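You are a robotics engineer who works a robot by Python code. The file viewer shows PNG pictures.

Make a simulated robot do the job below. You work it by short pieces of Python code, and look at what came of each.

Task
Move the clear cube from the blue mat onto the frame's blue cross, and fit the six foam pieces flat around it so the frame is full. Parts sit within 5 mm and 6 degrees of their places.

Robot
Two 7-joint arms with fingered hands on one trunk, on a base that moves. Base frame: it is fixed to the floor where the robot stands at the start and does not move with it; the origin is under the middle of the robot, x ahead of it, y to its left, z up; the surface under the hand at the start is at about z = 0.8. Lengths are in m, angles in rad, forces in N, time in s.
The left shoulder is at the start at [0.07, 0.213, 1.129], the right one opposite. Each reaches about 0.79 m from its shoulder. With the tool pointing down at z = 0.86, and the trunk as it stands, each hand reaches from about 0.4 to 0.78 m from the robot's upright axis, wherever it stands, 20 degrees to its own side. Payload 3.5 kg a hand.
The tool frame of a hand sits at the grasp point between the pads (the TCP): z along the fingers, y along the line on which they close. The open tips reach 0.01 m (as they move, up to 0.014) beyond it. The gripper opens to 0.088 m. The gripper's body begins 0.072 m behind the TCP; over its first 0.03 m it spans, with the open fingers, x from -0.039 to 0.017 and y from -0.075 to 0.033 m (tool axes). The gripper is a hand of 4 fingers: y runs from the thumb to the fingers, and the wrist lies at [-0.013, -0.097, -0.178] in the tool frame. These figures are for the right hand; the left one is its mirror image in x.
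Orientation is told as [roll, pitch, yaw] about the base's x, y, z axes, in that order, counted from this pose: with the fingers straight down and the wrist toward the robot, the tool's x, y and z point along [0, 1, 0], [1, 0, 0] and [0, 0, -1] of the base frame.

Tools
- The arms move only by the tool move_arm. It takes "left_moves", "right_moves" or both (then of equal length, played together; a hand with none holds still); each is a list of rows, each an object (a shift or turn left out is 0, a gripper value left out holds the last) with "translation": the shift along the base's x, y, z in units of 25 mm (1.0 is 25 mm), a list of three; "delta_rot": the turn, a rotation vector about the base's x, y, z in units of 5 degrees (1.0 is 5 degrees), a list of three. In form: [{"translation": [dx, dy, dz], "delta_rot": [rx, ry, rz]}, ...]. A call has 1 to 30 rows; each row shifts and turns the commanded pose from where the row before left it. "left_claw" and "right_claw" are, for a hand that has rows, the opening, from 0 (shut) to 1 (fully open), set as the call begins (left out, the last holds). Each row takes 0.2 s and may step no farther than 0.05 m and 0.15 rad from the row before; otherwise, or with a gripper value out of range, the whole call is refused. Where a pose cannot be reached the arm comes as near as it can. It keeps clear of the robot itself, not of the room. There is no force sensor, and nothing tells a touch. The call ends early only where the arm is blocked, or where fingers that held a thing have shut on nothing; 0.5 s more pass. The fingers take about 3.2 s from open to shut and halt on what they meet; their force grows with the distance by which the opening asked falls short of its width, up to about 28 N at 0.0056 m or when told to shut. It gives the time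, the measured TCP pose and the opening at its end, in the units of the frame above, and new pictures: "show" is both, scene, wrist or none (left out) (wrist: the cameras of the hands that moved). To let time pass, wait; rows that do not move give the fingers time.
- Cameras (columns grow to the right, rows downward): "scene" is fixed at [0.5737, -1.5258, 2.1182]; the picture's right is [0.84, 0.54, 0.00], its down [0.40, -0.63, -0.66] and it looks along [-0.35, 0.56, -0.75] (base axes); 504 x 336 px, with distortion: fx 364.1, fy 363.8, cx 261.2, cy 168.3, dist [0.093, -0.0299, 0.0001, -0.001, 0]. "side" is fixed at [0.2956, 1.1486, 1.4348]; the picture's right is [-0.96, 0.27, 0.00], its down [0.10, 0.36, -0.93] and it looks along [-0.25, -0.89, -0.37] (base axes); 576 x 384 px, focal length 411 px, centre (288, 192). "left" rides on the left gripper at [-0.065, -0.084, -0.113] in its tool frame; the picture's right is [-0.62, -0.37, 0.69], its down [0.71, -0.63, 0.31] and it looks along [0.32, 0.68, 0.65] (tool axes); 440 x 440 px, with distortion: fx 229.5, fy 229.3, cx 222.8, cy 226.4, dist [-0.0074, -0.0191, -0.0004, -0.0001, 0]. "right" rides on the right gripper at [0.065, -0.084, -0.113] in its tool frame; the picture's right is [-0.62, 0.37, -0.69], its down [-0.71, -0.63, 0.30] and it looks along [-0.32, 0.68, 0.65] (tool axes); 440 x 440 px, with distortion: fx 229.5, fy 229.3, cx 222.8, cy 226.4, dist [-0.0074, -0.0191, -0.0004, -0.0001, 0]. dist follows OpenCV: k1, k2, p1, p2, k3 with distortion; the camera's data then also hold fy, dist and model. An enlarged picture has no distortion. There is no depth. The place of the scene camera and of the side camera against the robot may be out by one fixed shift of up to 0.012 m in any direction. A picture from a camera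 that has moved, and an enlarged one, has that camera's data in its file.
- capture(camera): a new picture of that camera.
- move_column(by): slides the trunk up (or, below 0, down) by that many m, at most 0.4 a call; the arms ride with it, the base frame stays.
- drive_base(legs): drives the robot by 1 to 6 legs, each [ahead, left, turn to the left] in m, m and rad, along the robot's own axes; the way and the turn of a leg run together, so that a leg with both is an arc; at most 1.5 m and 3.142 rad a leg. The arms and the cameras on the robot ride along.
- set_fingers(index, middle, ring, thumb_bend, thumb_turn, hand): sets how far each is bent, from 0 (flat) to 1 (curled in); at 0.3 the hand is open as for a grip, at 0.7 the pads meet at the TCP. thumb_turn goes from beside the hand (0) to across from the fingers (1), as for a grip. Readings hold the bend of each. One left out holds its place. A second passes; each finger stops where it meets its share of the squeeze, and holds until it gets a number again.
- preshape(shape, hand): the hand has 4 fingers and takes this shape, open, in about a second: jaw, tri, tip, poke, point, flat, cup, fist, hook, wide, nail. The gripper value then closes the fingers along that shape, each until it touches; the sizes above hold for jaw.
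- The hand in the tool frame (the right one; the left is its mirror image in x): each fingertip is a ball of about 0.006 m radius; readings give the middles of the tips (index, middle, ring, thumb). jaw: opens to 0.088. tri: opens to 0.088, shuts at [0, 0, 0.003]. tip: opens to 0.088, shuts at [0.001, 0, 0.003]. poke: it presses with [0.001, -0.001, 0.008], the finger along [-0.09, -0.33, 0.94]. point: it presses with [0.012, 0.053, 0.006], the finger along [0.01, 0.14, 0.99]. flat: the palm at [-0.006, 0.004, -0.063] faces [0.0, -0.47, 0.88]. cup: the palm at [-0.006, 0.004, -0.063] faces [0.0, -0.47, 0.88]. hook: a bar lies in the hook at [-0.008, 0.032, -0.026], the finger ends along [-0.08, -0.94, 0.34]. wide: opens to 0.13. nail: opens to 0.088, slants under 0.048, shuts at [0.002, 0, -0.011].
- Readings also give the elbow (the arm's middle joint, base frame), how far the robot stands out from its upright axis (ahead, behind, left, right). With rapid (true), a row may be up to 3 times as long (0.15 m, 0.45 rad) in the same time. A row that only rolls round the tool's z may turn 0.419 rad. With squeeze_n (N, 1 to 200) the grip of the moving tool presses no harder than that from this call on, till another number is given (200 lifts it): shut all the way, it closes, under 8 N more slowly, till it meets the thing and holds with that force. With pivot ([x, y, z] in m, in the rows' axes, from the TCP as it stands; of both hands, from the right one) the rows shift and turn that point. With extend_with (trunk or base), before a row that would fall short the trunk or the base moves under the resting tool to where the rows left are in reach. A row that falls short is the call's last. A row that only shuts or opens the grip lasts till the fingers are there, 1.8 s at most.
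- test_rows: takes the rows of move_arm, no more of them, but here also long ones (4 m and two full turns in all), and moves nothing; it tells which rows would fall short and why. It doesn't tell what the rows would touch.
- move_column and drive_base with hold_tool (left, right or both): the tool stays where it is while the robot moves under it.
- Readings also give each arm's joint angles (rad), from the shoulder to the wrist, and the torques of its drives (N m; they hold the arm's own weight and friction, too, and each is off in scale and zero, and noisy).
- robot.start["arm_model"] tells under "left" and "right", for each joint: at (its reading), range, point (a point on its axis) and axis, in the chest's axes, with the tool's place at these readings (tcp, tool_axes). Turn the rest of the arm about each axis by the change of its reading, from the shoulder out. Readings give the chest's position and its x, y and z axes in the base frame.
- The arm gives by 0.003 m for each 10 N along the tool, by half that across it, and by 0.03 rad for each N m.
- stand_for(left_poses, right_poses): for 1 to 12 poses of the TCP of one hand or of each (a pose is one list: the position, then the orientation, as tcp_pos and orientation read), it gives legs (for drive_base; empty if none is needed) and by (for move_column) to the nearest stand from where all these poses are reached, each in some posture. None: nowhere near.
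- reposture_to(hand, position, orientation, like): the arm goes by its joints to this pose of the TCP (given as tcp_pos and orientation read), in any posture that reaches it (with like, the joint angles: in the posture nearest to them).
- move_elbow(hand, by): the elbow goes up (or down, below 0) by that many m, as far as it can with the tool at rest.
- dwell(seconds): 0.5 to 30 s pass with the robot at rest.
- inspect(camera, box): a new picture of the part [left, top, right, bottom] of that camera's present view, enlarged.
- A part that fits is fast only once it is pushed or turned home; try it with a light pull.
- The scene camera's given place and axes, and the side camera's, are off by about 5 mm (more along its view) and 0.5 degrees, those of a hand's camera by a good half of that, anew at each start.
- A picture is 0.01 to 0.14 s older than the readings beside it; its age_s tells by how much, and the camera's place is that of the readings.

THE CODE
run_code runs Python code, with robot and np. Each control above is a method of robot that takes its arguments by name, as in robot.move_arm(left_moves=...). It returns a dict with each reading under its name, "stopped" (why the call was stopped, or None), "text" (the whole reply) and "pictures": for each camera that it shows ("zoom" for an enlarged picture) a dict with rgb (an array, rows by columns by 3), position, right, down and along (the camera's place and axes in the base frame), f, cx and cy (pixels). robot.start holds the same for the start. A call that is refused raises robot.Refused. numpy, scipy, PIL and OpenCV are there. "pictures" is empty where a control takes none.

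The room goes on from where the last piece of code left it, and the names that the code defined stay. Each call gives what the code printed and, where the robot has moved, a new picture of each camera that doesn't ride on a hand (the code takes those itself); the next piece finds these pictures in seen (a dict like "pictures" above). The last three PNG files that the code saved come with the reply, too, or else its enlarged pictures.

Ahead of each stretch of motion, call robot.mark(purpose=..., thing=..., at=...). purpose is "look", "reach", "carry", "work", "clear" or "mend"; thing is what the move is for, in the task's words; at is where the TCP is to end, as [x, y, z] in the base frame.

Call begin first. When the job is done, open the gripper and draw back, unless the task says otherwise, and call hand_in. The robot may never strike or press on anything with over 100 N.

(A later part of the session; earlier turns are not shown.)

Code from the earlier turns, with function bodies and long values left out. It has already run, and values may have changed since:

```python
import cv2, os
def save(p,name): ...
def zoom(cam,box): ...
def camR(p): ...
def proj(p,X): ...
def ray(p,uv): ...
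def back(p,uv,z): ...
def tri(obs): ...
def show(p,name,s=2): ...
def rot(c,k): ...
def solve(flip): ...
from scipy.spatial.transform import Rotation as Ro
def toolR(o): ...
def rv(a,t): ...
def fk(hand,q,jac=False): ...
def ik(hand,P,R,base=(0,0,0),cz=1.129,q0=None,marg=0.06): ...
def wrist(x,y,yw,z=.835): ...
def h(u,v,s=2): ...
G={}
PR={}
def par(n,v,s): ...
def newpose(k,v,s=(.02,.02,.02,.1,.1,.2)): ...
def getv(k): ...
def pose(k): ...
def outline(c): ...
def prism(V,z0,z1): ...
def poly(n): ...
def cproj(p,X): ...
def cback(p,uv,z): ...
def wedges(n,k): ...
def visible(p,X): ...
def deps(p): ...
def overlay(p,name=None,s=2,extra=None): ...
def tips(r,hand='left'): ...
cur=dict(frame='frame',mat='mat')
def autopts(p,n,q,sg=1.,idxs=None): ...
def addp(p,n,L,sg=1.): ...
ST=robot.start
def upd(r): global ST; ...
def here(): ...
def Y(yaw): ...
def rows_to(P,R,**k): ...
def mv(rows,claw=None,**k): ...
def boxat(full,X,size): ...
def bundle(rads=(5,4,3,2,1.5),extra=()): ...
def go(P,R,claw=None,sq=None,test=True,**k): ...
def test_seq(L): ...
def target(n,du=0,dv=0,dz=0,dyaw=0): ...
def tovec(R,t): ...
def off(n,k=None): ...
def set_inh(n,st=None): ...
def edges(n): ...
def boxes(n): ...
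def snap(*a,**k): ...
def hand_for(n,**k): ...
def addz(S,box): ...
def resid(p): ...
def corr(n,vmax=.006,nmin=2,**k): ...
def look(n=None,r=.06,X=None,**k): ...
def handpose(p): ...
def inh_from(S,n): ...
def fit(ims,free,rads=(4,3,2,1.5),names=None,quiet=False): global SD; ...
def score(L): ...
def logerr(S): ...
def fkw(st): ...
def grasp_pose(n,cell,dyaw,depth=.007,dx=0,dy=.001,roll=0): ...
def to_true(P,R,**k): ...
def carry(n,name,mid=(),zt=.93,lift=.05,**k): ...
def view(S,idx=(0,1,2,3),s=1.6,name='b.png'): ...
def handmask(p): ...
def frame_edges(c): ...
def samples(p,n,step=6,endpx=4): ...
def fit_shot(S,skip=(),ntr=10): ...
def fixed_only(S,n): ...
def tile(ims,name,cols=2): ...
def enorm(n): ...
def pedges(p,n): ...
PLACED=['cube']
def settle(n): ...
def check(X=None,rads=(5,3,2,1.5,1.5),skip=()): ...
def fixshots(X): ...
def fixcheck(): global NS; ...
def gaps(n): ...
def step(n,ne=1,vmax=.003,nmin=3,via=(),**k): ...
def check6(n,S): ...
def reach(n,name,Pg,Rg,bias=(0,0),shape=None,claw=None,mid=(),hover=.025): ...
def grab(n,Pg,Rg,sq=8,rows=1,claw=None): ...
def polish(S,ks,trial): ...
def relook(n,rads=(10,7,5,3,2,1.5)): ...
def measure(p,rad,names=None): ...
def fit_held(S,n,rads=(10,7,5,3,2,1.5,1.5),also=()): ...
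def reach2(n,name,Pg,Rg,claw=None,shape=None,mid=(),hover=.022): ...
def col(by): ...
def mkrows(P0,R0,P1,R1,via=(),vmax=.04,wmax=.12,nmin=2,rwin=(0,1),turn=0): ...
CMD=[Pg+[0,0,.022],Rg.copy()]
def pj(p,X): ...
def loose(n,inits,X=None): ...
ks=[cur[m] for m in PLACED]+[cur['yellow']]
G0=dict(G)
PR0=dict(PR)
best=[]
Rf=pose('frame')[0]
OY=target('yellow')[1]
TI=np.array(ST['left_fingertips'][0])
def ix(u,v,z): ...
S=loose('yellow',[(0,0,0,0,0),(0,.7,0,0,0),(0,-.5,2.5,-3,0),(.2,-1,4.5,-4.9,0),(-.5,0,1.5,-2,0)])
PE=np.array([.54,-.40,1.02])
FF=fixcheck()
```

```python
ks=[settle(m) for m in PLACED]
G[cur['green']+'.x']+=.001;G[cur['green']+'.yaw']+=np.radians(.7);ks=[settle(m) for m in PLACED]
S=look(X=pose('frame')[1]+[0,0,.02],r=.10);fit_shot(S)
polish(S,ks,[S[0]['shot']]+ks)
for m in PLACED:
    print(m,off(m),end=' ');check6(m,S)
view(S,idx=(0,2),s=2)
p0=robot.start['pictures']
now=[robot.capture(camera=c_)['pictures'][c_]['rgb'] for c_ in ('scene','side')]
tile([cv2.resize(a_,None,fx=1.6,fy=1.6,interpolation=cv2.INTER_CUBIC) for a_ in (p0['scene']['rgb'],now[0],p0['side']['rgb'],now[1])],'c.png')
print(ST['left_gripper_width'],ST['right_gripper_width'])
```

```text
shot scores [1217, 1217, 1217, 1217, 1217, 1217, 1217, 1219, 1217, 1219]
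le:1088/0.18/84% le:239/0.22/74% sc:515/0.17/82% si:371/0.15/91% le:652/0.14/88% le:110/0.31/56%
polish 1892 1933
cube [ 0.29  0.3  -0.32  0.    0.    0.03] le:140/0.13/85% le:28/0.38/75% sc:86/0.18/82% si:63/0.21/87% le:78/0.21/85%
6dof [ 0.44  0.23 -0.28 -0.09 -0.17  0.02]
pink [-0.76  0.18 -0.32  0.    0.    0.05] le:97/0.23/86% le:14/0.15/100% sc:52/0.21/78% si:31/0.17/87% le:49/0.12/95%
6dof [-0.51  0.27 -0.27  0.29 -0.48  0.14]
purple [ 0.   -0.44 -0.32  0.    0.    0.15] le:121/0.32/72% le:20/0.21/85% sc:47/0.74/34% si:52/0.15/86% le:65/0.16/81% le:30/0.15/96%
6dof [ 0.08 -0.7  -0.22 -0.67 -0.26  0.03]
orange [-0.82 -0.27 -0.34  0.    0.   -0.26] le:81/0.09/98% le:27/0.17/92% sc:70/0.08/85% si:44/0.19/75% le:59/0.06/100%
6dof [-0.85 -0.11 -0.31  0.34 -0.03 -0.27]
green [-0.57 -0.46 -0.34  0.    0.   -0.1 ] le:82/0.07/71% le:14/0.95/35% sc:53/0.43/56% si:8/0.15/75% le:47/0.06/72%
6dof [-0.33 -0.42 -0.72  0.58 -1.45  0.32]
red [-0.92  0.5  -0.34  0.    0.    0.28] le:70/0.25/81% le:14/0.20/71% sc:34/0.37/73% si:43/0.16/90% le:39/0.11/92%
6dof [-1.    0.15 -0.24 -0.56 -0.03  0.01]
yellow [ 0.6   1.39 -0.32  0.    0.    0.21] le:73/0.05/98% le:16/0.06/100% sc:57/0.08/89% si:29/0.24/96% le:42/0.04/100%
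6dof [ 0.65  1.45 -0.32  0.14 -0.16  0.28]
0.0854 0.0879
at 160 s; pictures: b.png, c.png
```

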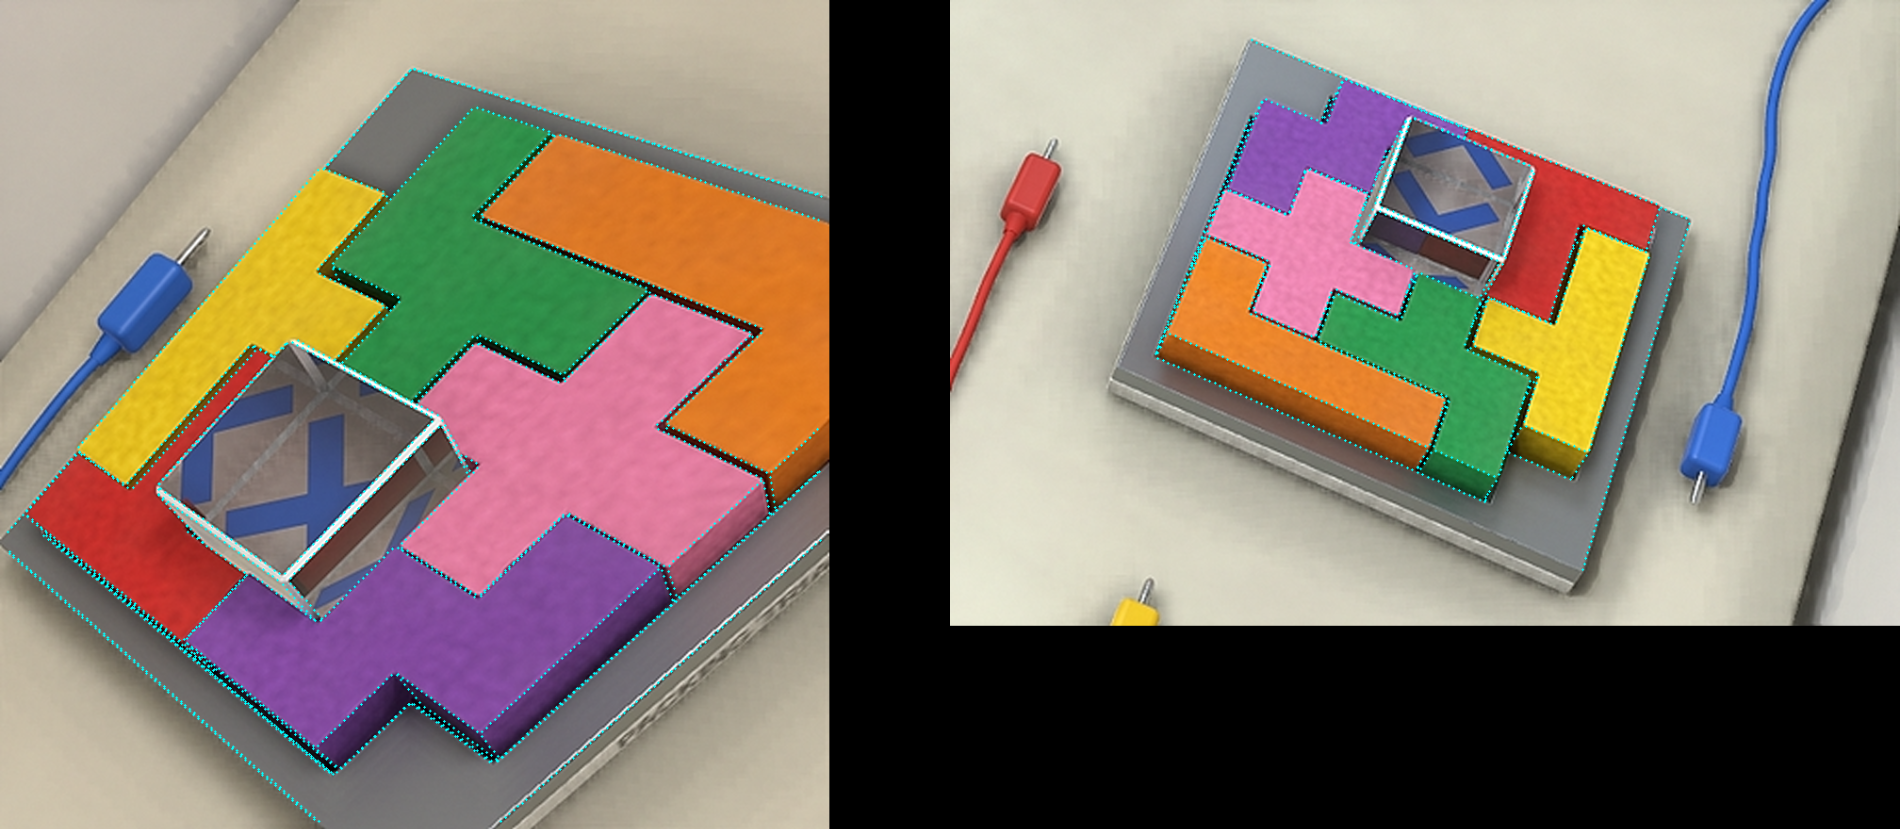

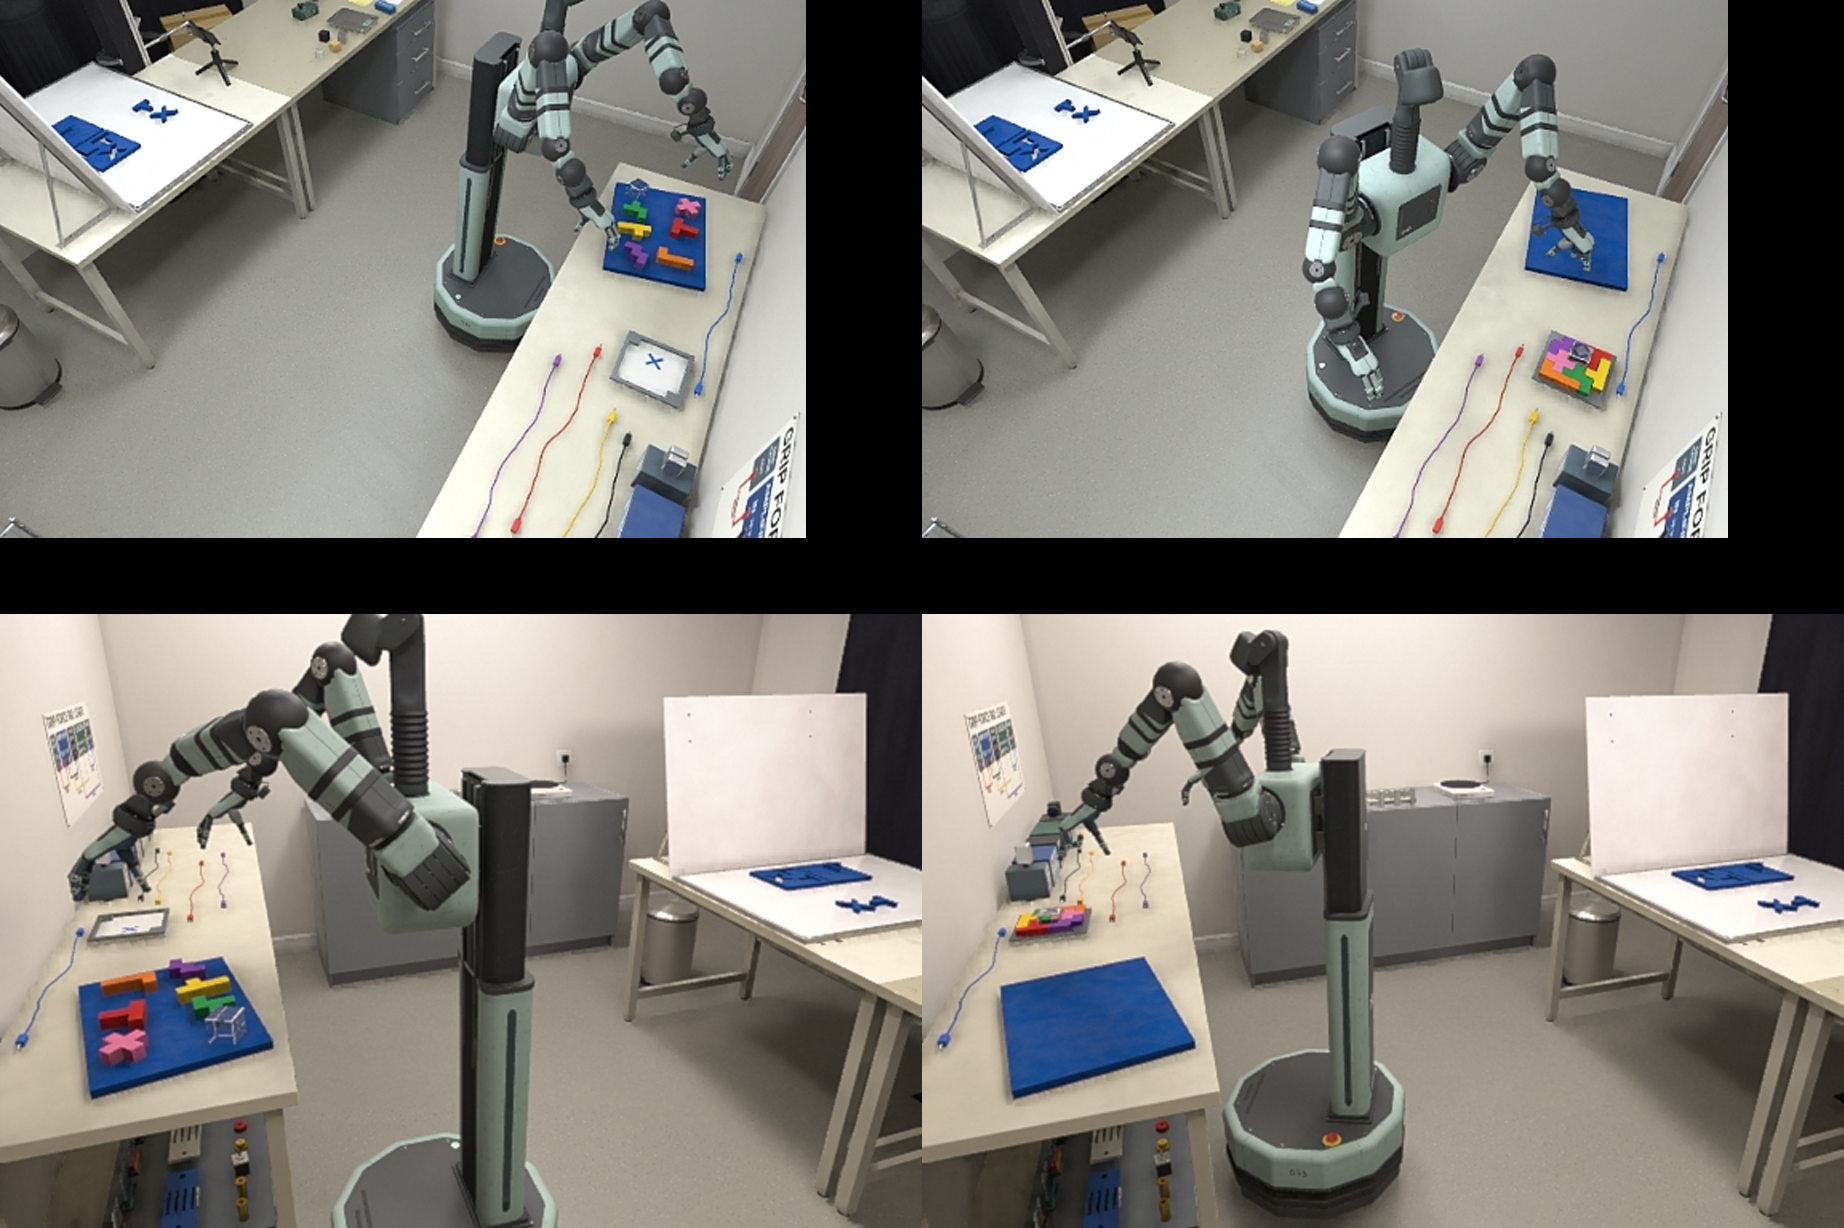

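```python
Rg,tg=pose(cur['green']);Rf,tf=pose('frame')
def addzz(S,camn,X,w_):
    ref=S[1] if camn=='left' else seen[camn]
    c_=pj(robot.capture(camera=camn)['pictures'][camn],X)
    h_=w_ if camn=='left' else w_*2/3
    return zoom(camn,[c_[0]-w_,c_[1]-h_,c_[0]+w_,c_[1]+h_])
Xg=tf+Rf@[.03,-.04,.02]
Z=[addzz(S,'left',Xg,36),addzz(S,'scene',Xg,18),addzz(S,'side',Xg,24)]
tile([cv2.resize(p['rgb'],None,fx=900/p['rgb'].shape[1],fy=900/p['rgb'].shape[1],interpolation=cv2.INTER_CUBIC) for p in Z],'b.png')
k0=cur['green'];k=k0+'g'
for p in S:p['objs']['green']=k
for (du,dz,rv_) in [(-2,-.3,0),(-1.3,-.3,0),(-.6,-.3,0),(0,-.3,0),(-1,.3,-1),(-1,1,-2),(-.5,1.5,-3),(-1.5,.5,-1.2)]:
    Rt,tt=target('green',du=du,dv=-.45,dz=dz);newpose(k,tovec(Ro.from_rotvec(Rf@np.radians([0,rv_,0])).as_matrix()@Rt,tt),[.003]*3+[.08]*3)
    fit(S,[k],rads=(2,1.5,1.5),names=['green']);print((du,dz,rv_),round(score(S)),off('green',k))
for p in S:p['objs']['green']=k0
print(poly('green')*1e3)
```

```text
le:36/0.05/94% le:10/1.12/40% sc:33/0.23/63% si:10/0.98/40% le:33/0.06/57%
(-2, -0.3, 0) 73 [-1.47 -0.39 -0.54  0.5  -1.    0.15]
le:82/0.07/71% le:14/0.94/35% sc:53/0.43/56% si:8/0.18/87% le:47/0.06/72%
(-1.3, -0.3, 0) 114 [-0.36 -0.4  -0.68  0.6  -1.44  0.32]
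le:81/0.09/100% le:14/1.04/28% sc:57/0.16/73% si:12/0.49/50% le:45/0.08/75%
(-0.6, -0.3, 0) 139 [-0.54 -0.41 -0.39  0.19 -0.01 -0.13]
le:81/0.09/100% le:14/1.04/28% sc:57/0.16/73% si:12/0.50/50% le:45/0.08/75%
(0, -0.3, 0) 139 [-0.53 -0.41 -0.39  0.2  -0.01 -0.13]
le:82/0.07/71% le:14/0.94/35% sc:53/0.43/56% si:8/0.19/87% le:47/0.06/72%
(-1, 0.3, -1) 114 [-0.36 -0.4  -0.68  0.6  -1.44  0.32]
le:82/0.07/71% le:14/0.92/35% sc:53/0.72/33% si:11/0.35/72% le:47/0.06/72%
(-1, 1, -2) 105 [-0.63 -0.23 -0.34  0.74 -1.34  0.26]
le:83/0.10/71% le:14/0.72/21% sc:54/0.70/37% si:9/0.82/33% le:47/0.08/68%
(-0.5, 1.5, -3) 104 [-0.26  0.21  0.37  1.14 -2.31  0.68]
le:82/0.07/71% le:14/0.94/35% sc:53/0.43/54% si:8/0.21/87% le:47/0.06/72%
(-1.5, 0.5, -1.2) 114 [-0.37 -0.4  -0.67  0.6  -1.43  0.32]
[[-40.3187 -11.5237]
 [  7.673  -11.5237]
 [  7.673  -35.5195]
 [ 30.7204 -35.5195]
 [ 30.7204  11.5237]
 [  6.7245  11.5237]
 [  6.7245  35.5195]
 [-16.3228  35.5195]
 [-16.3228  11.5237]
 [-40.3187  11.5237]]
at 160 s; pictures: b.png
```

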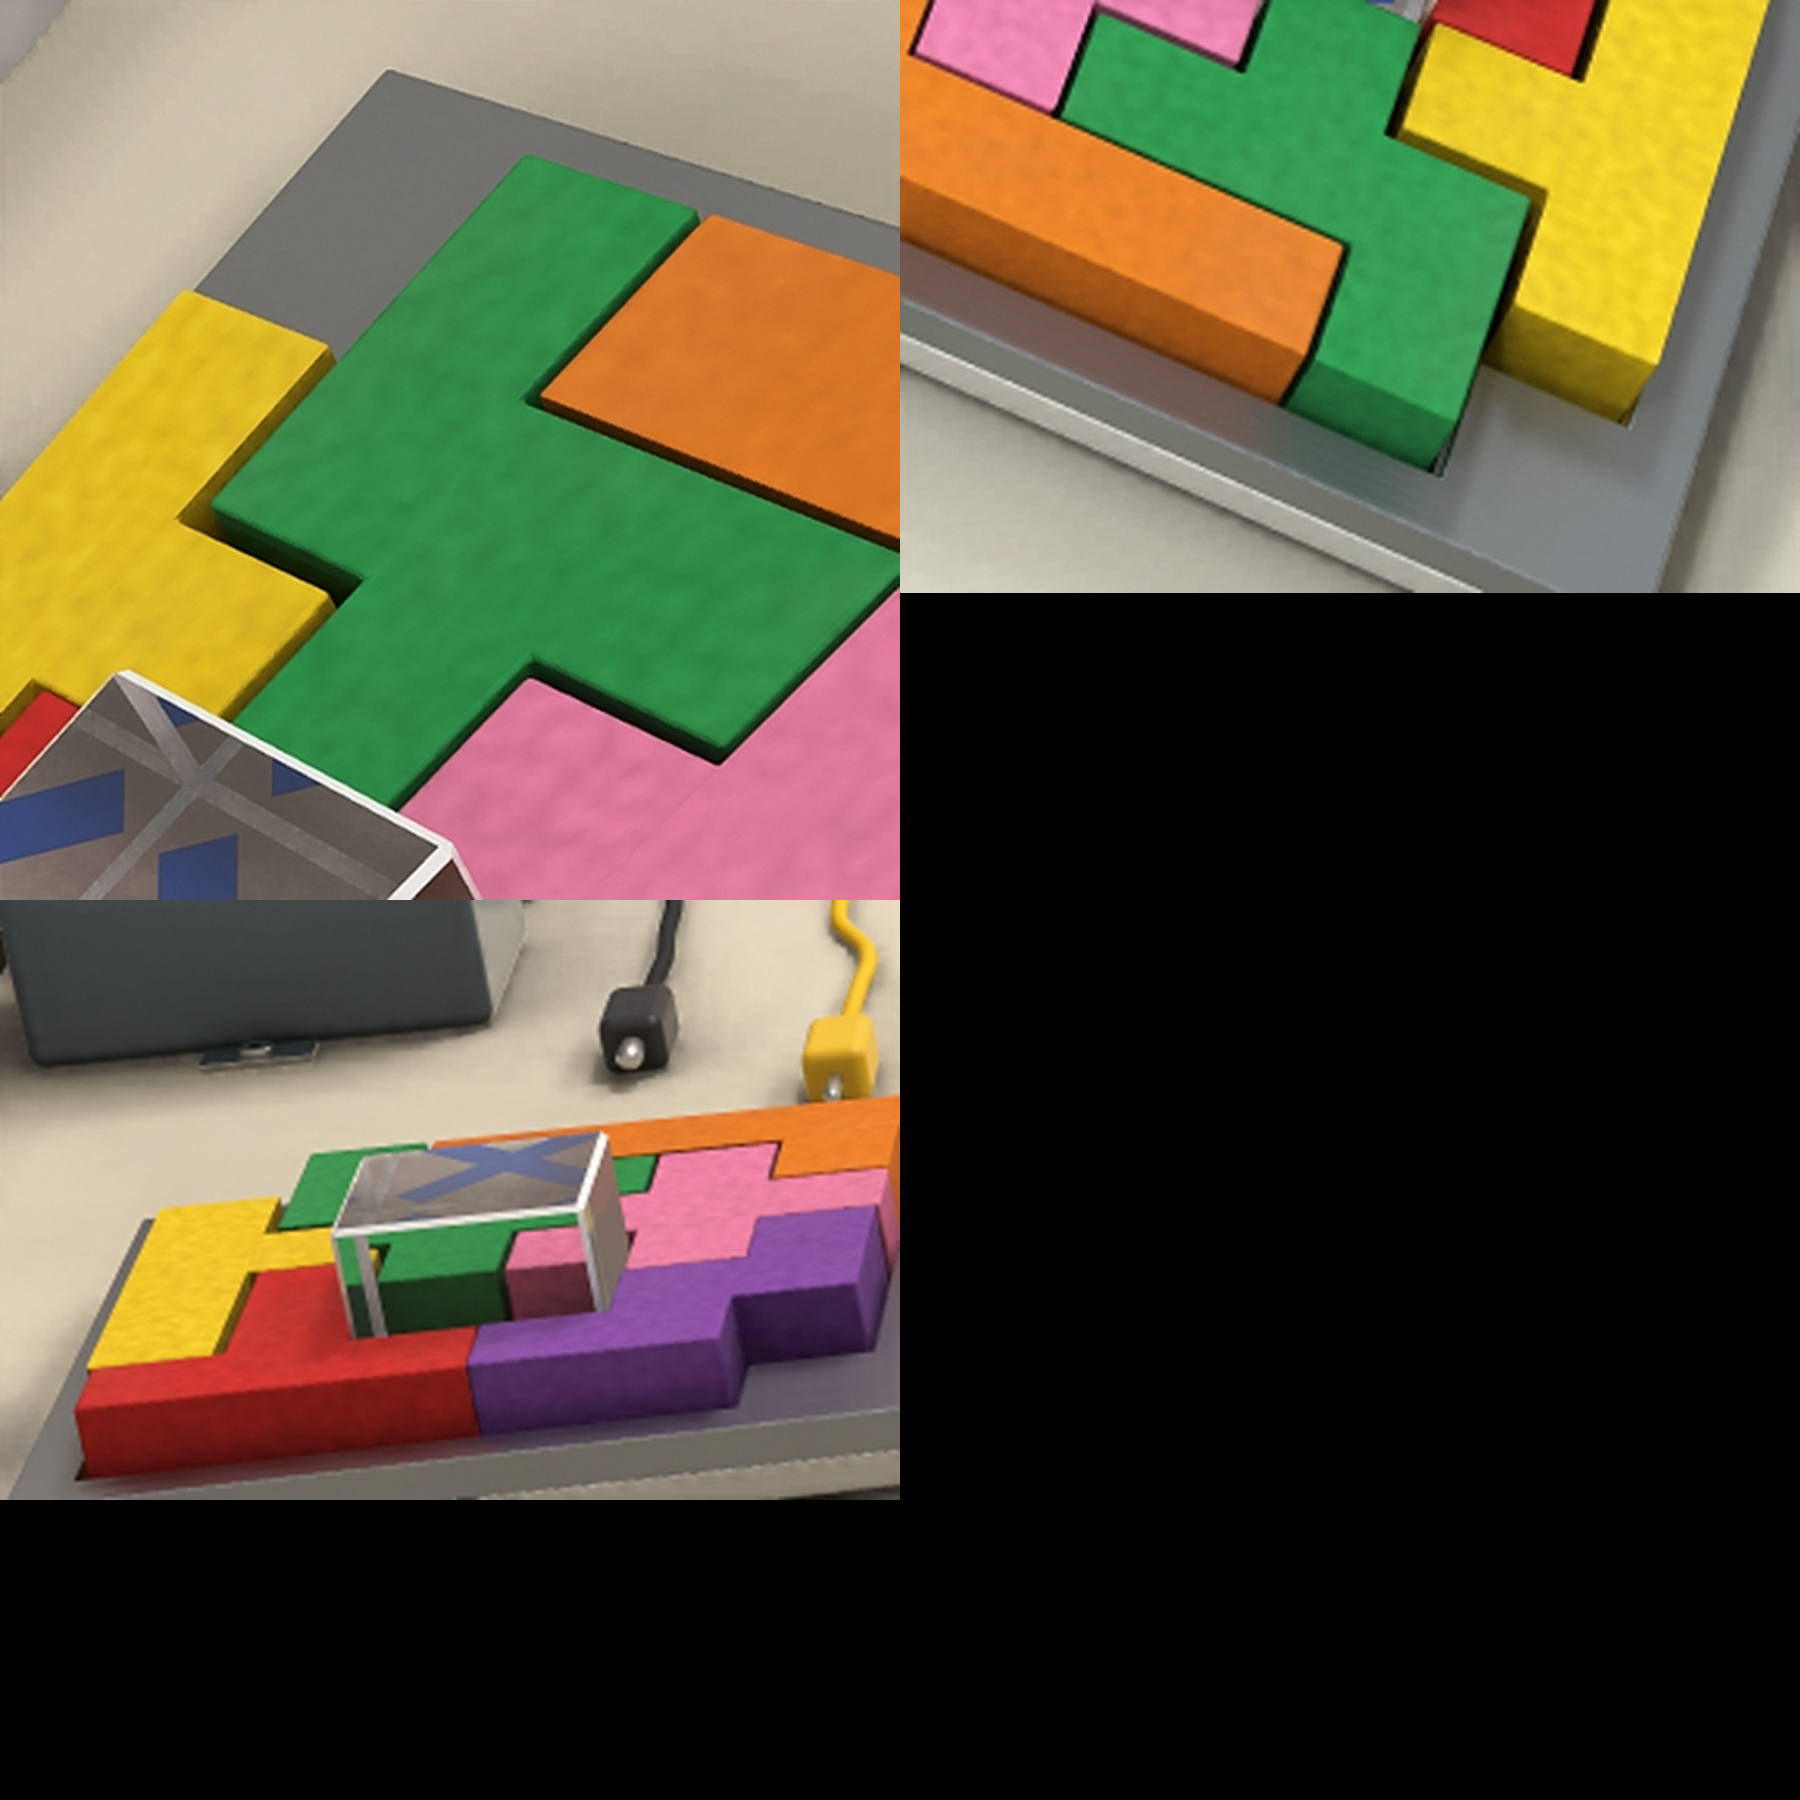

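Request:
hand_in()

```text
Handed in.
```

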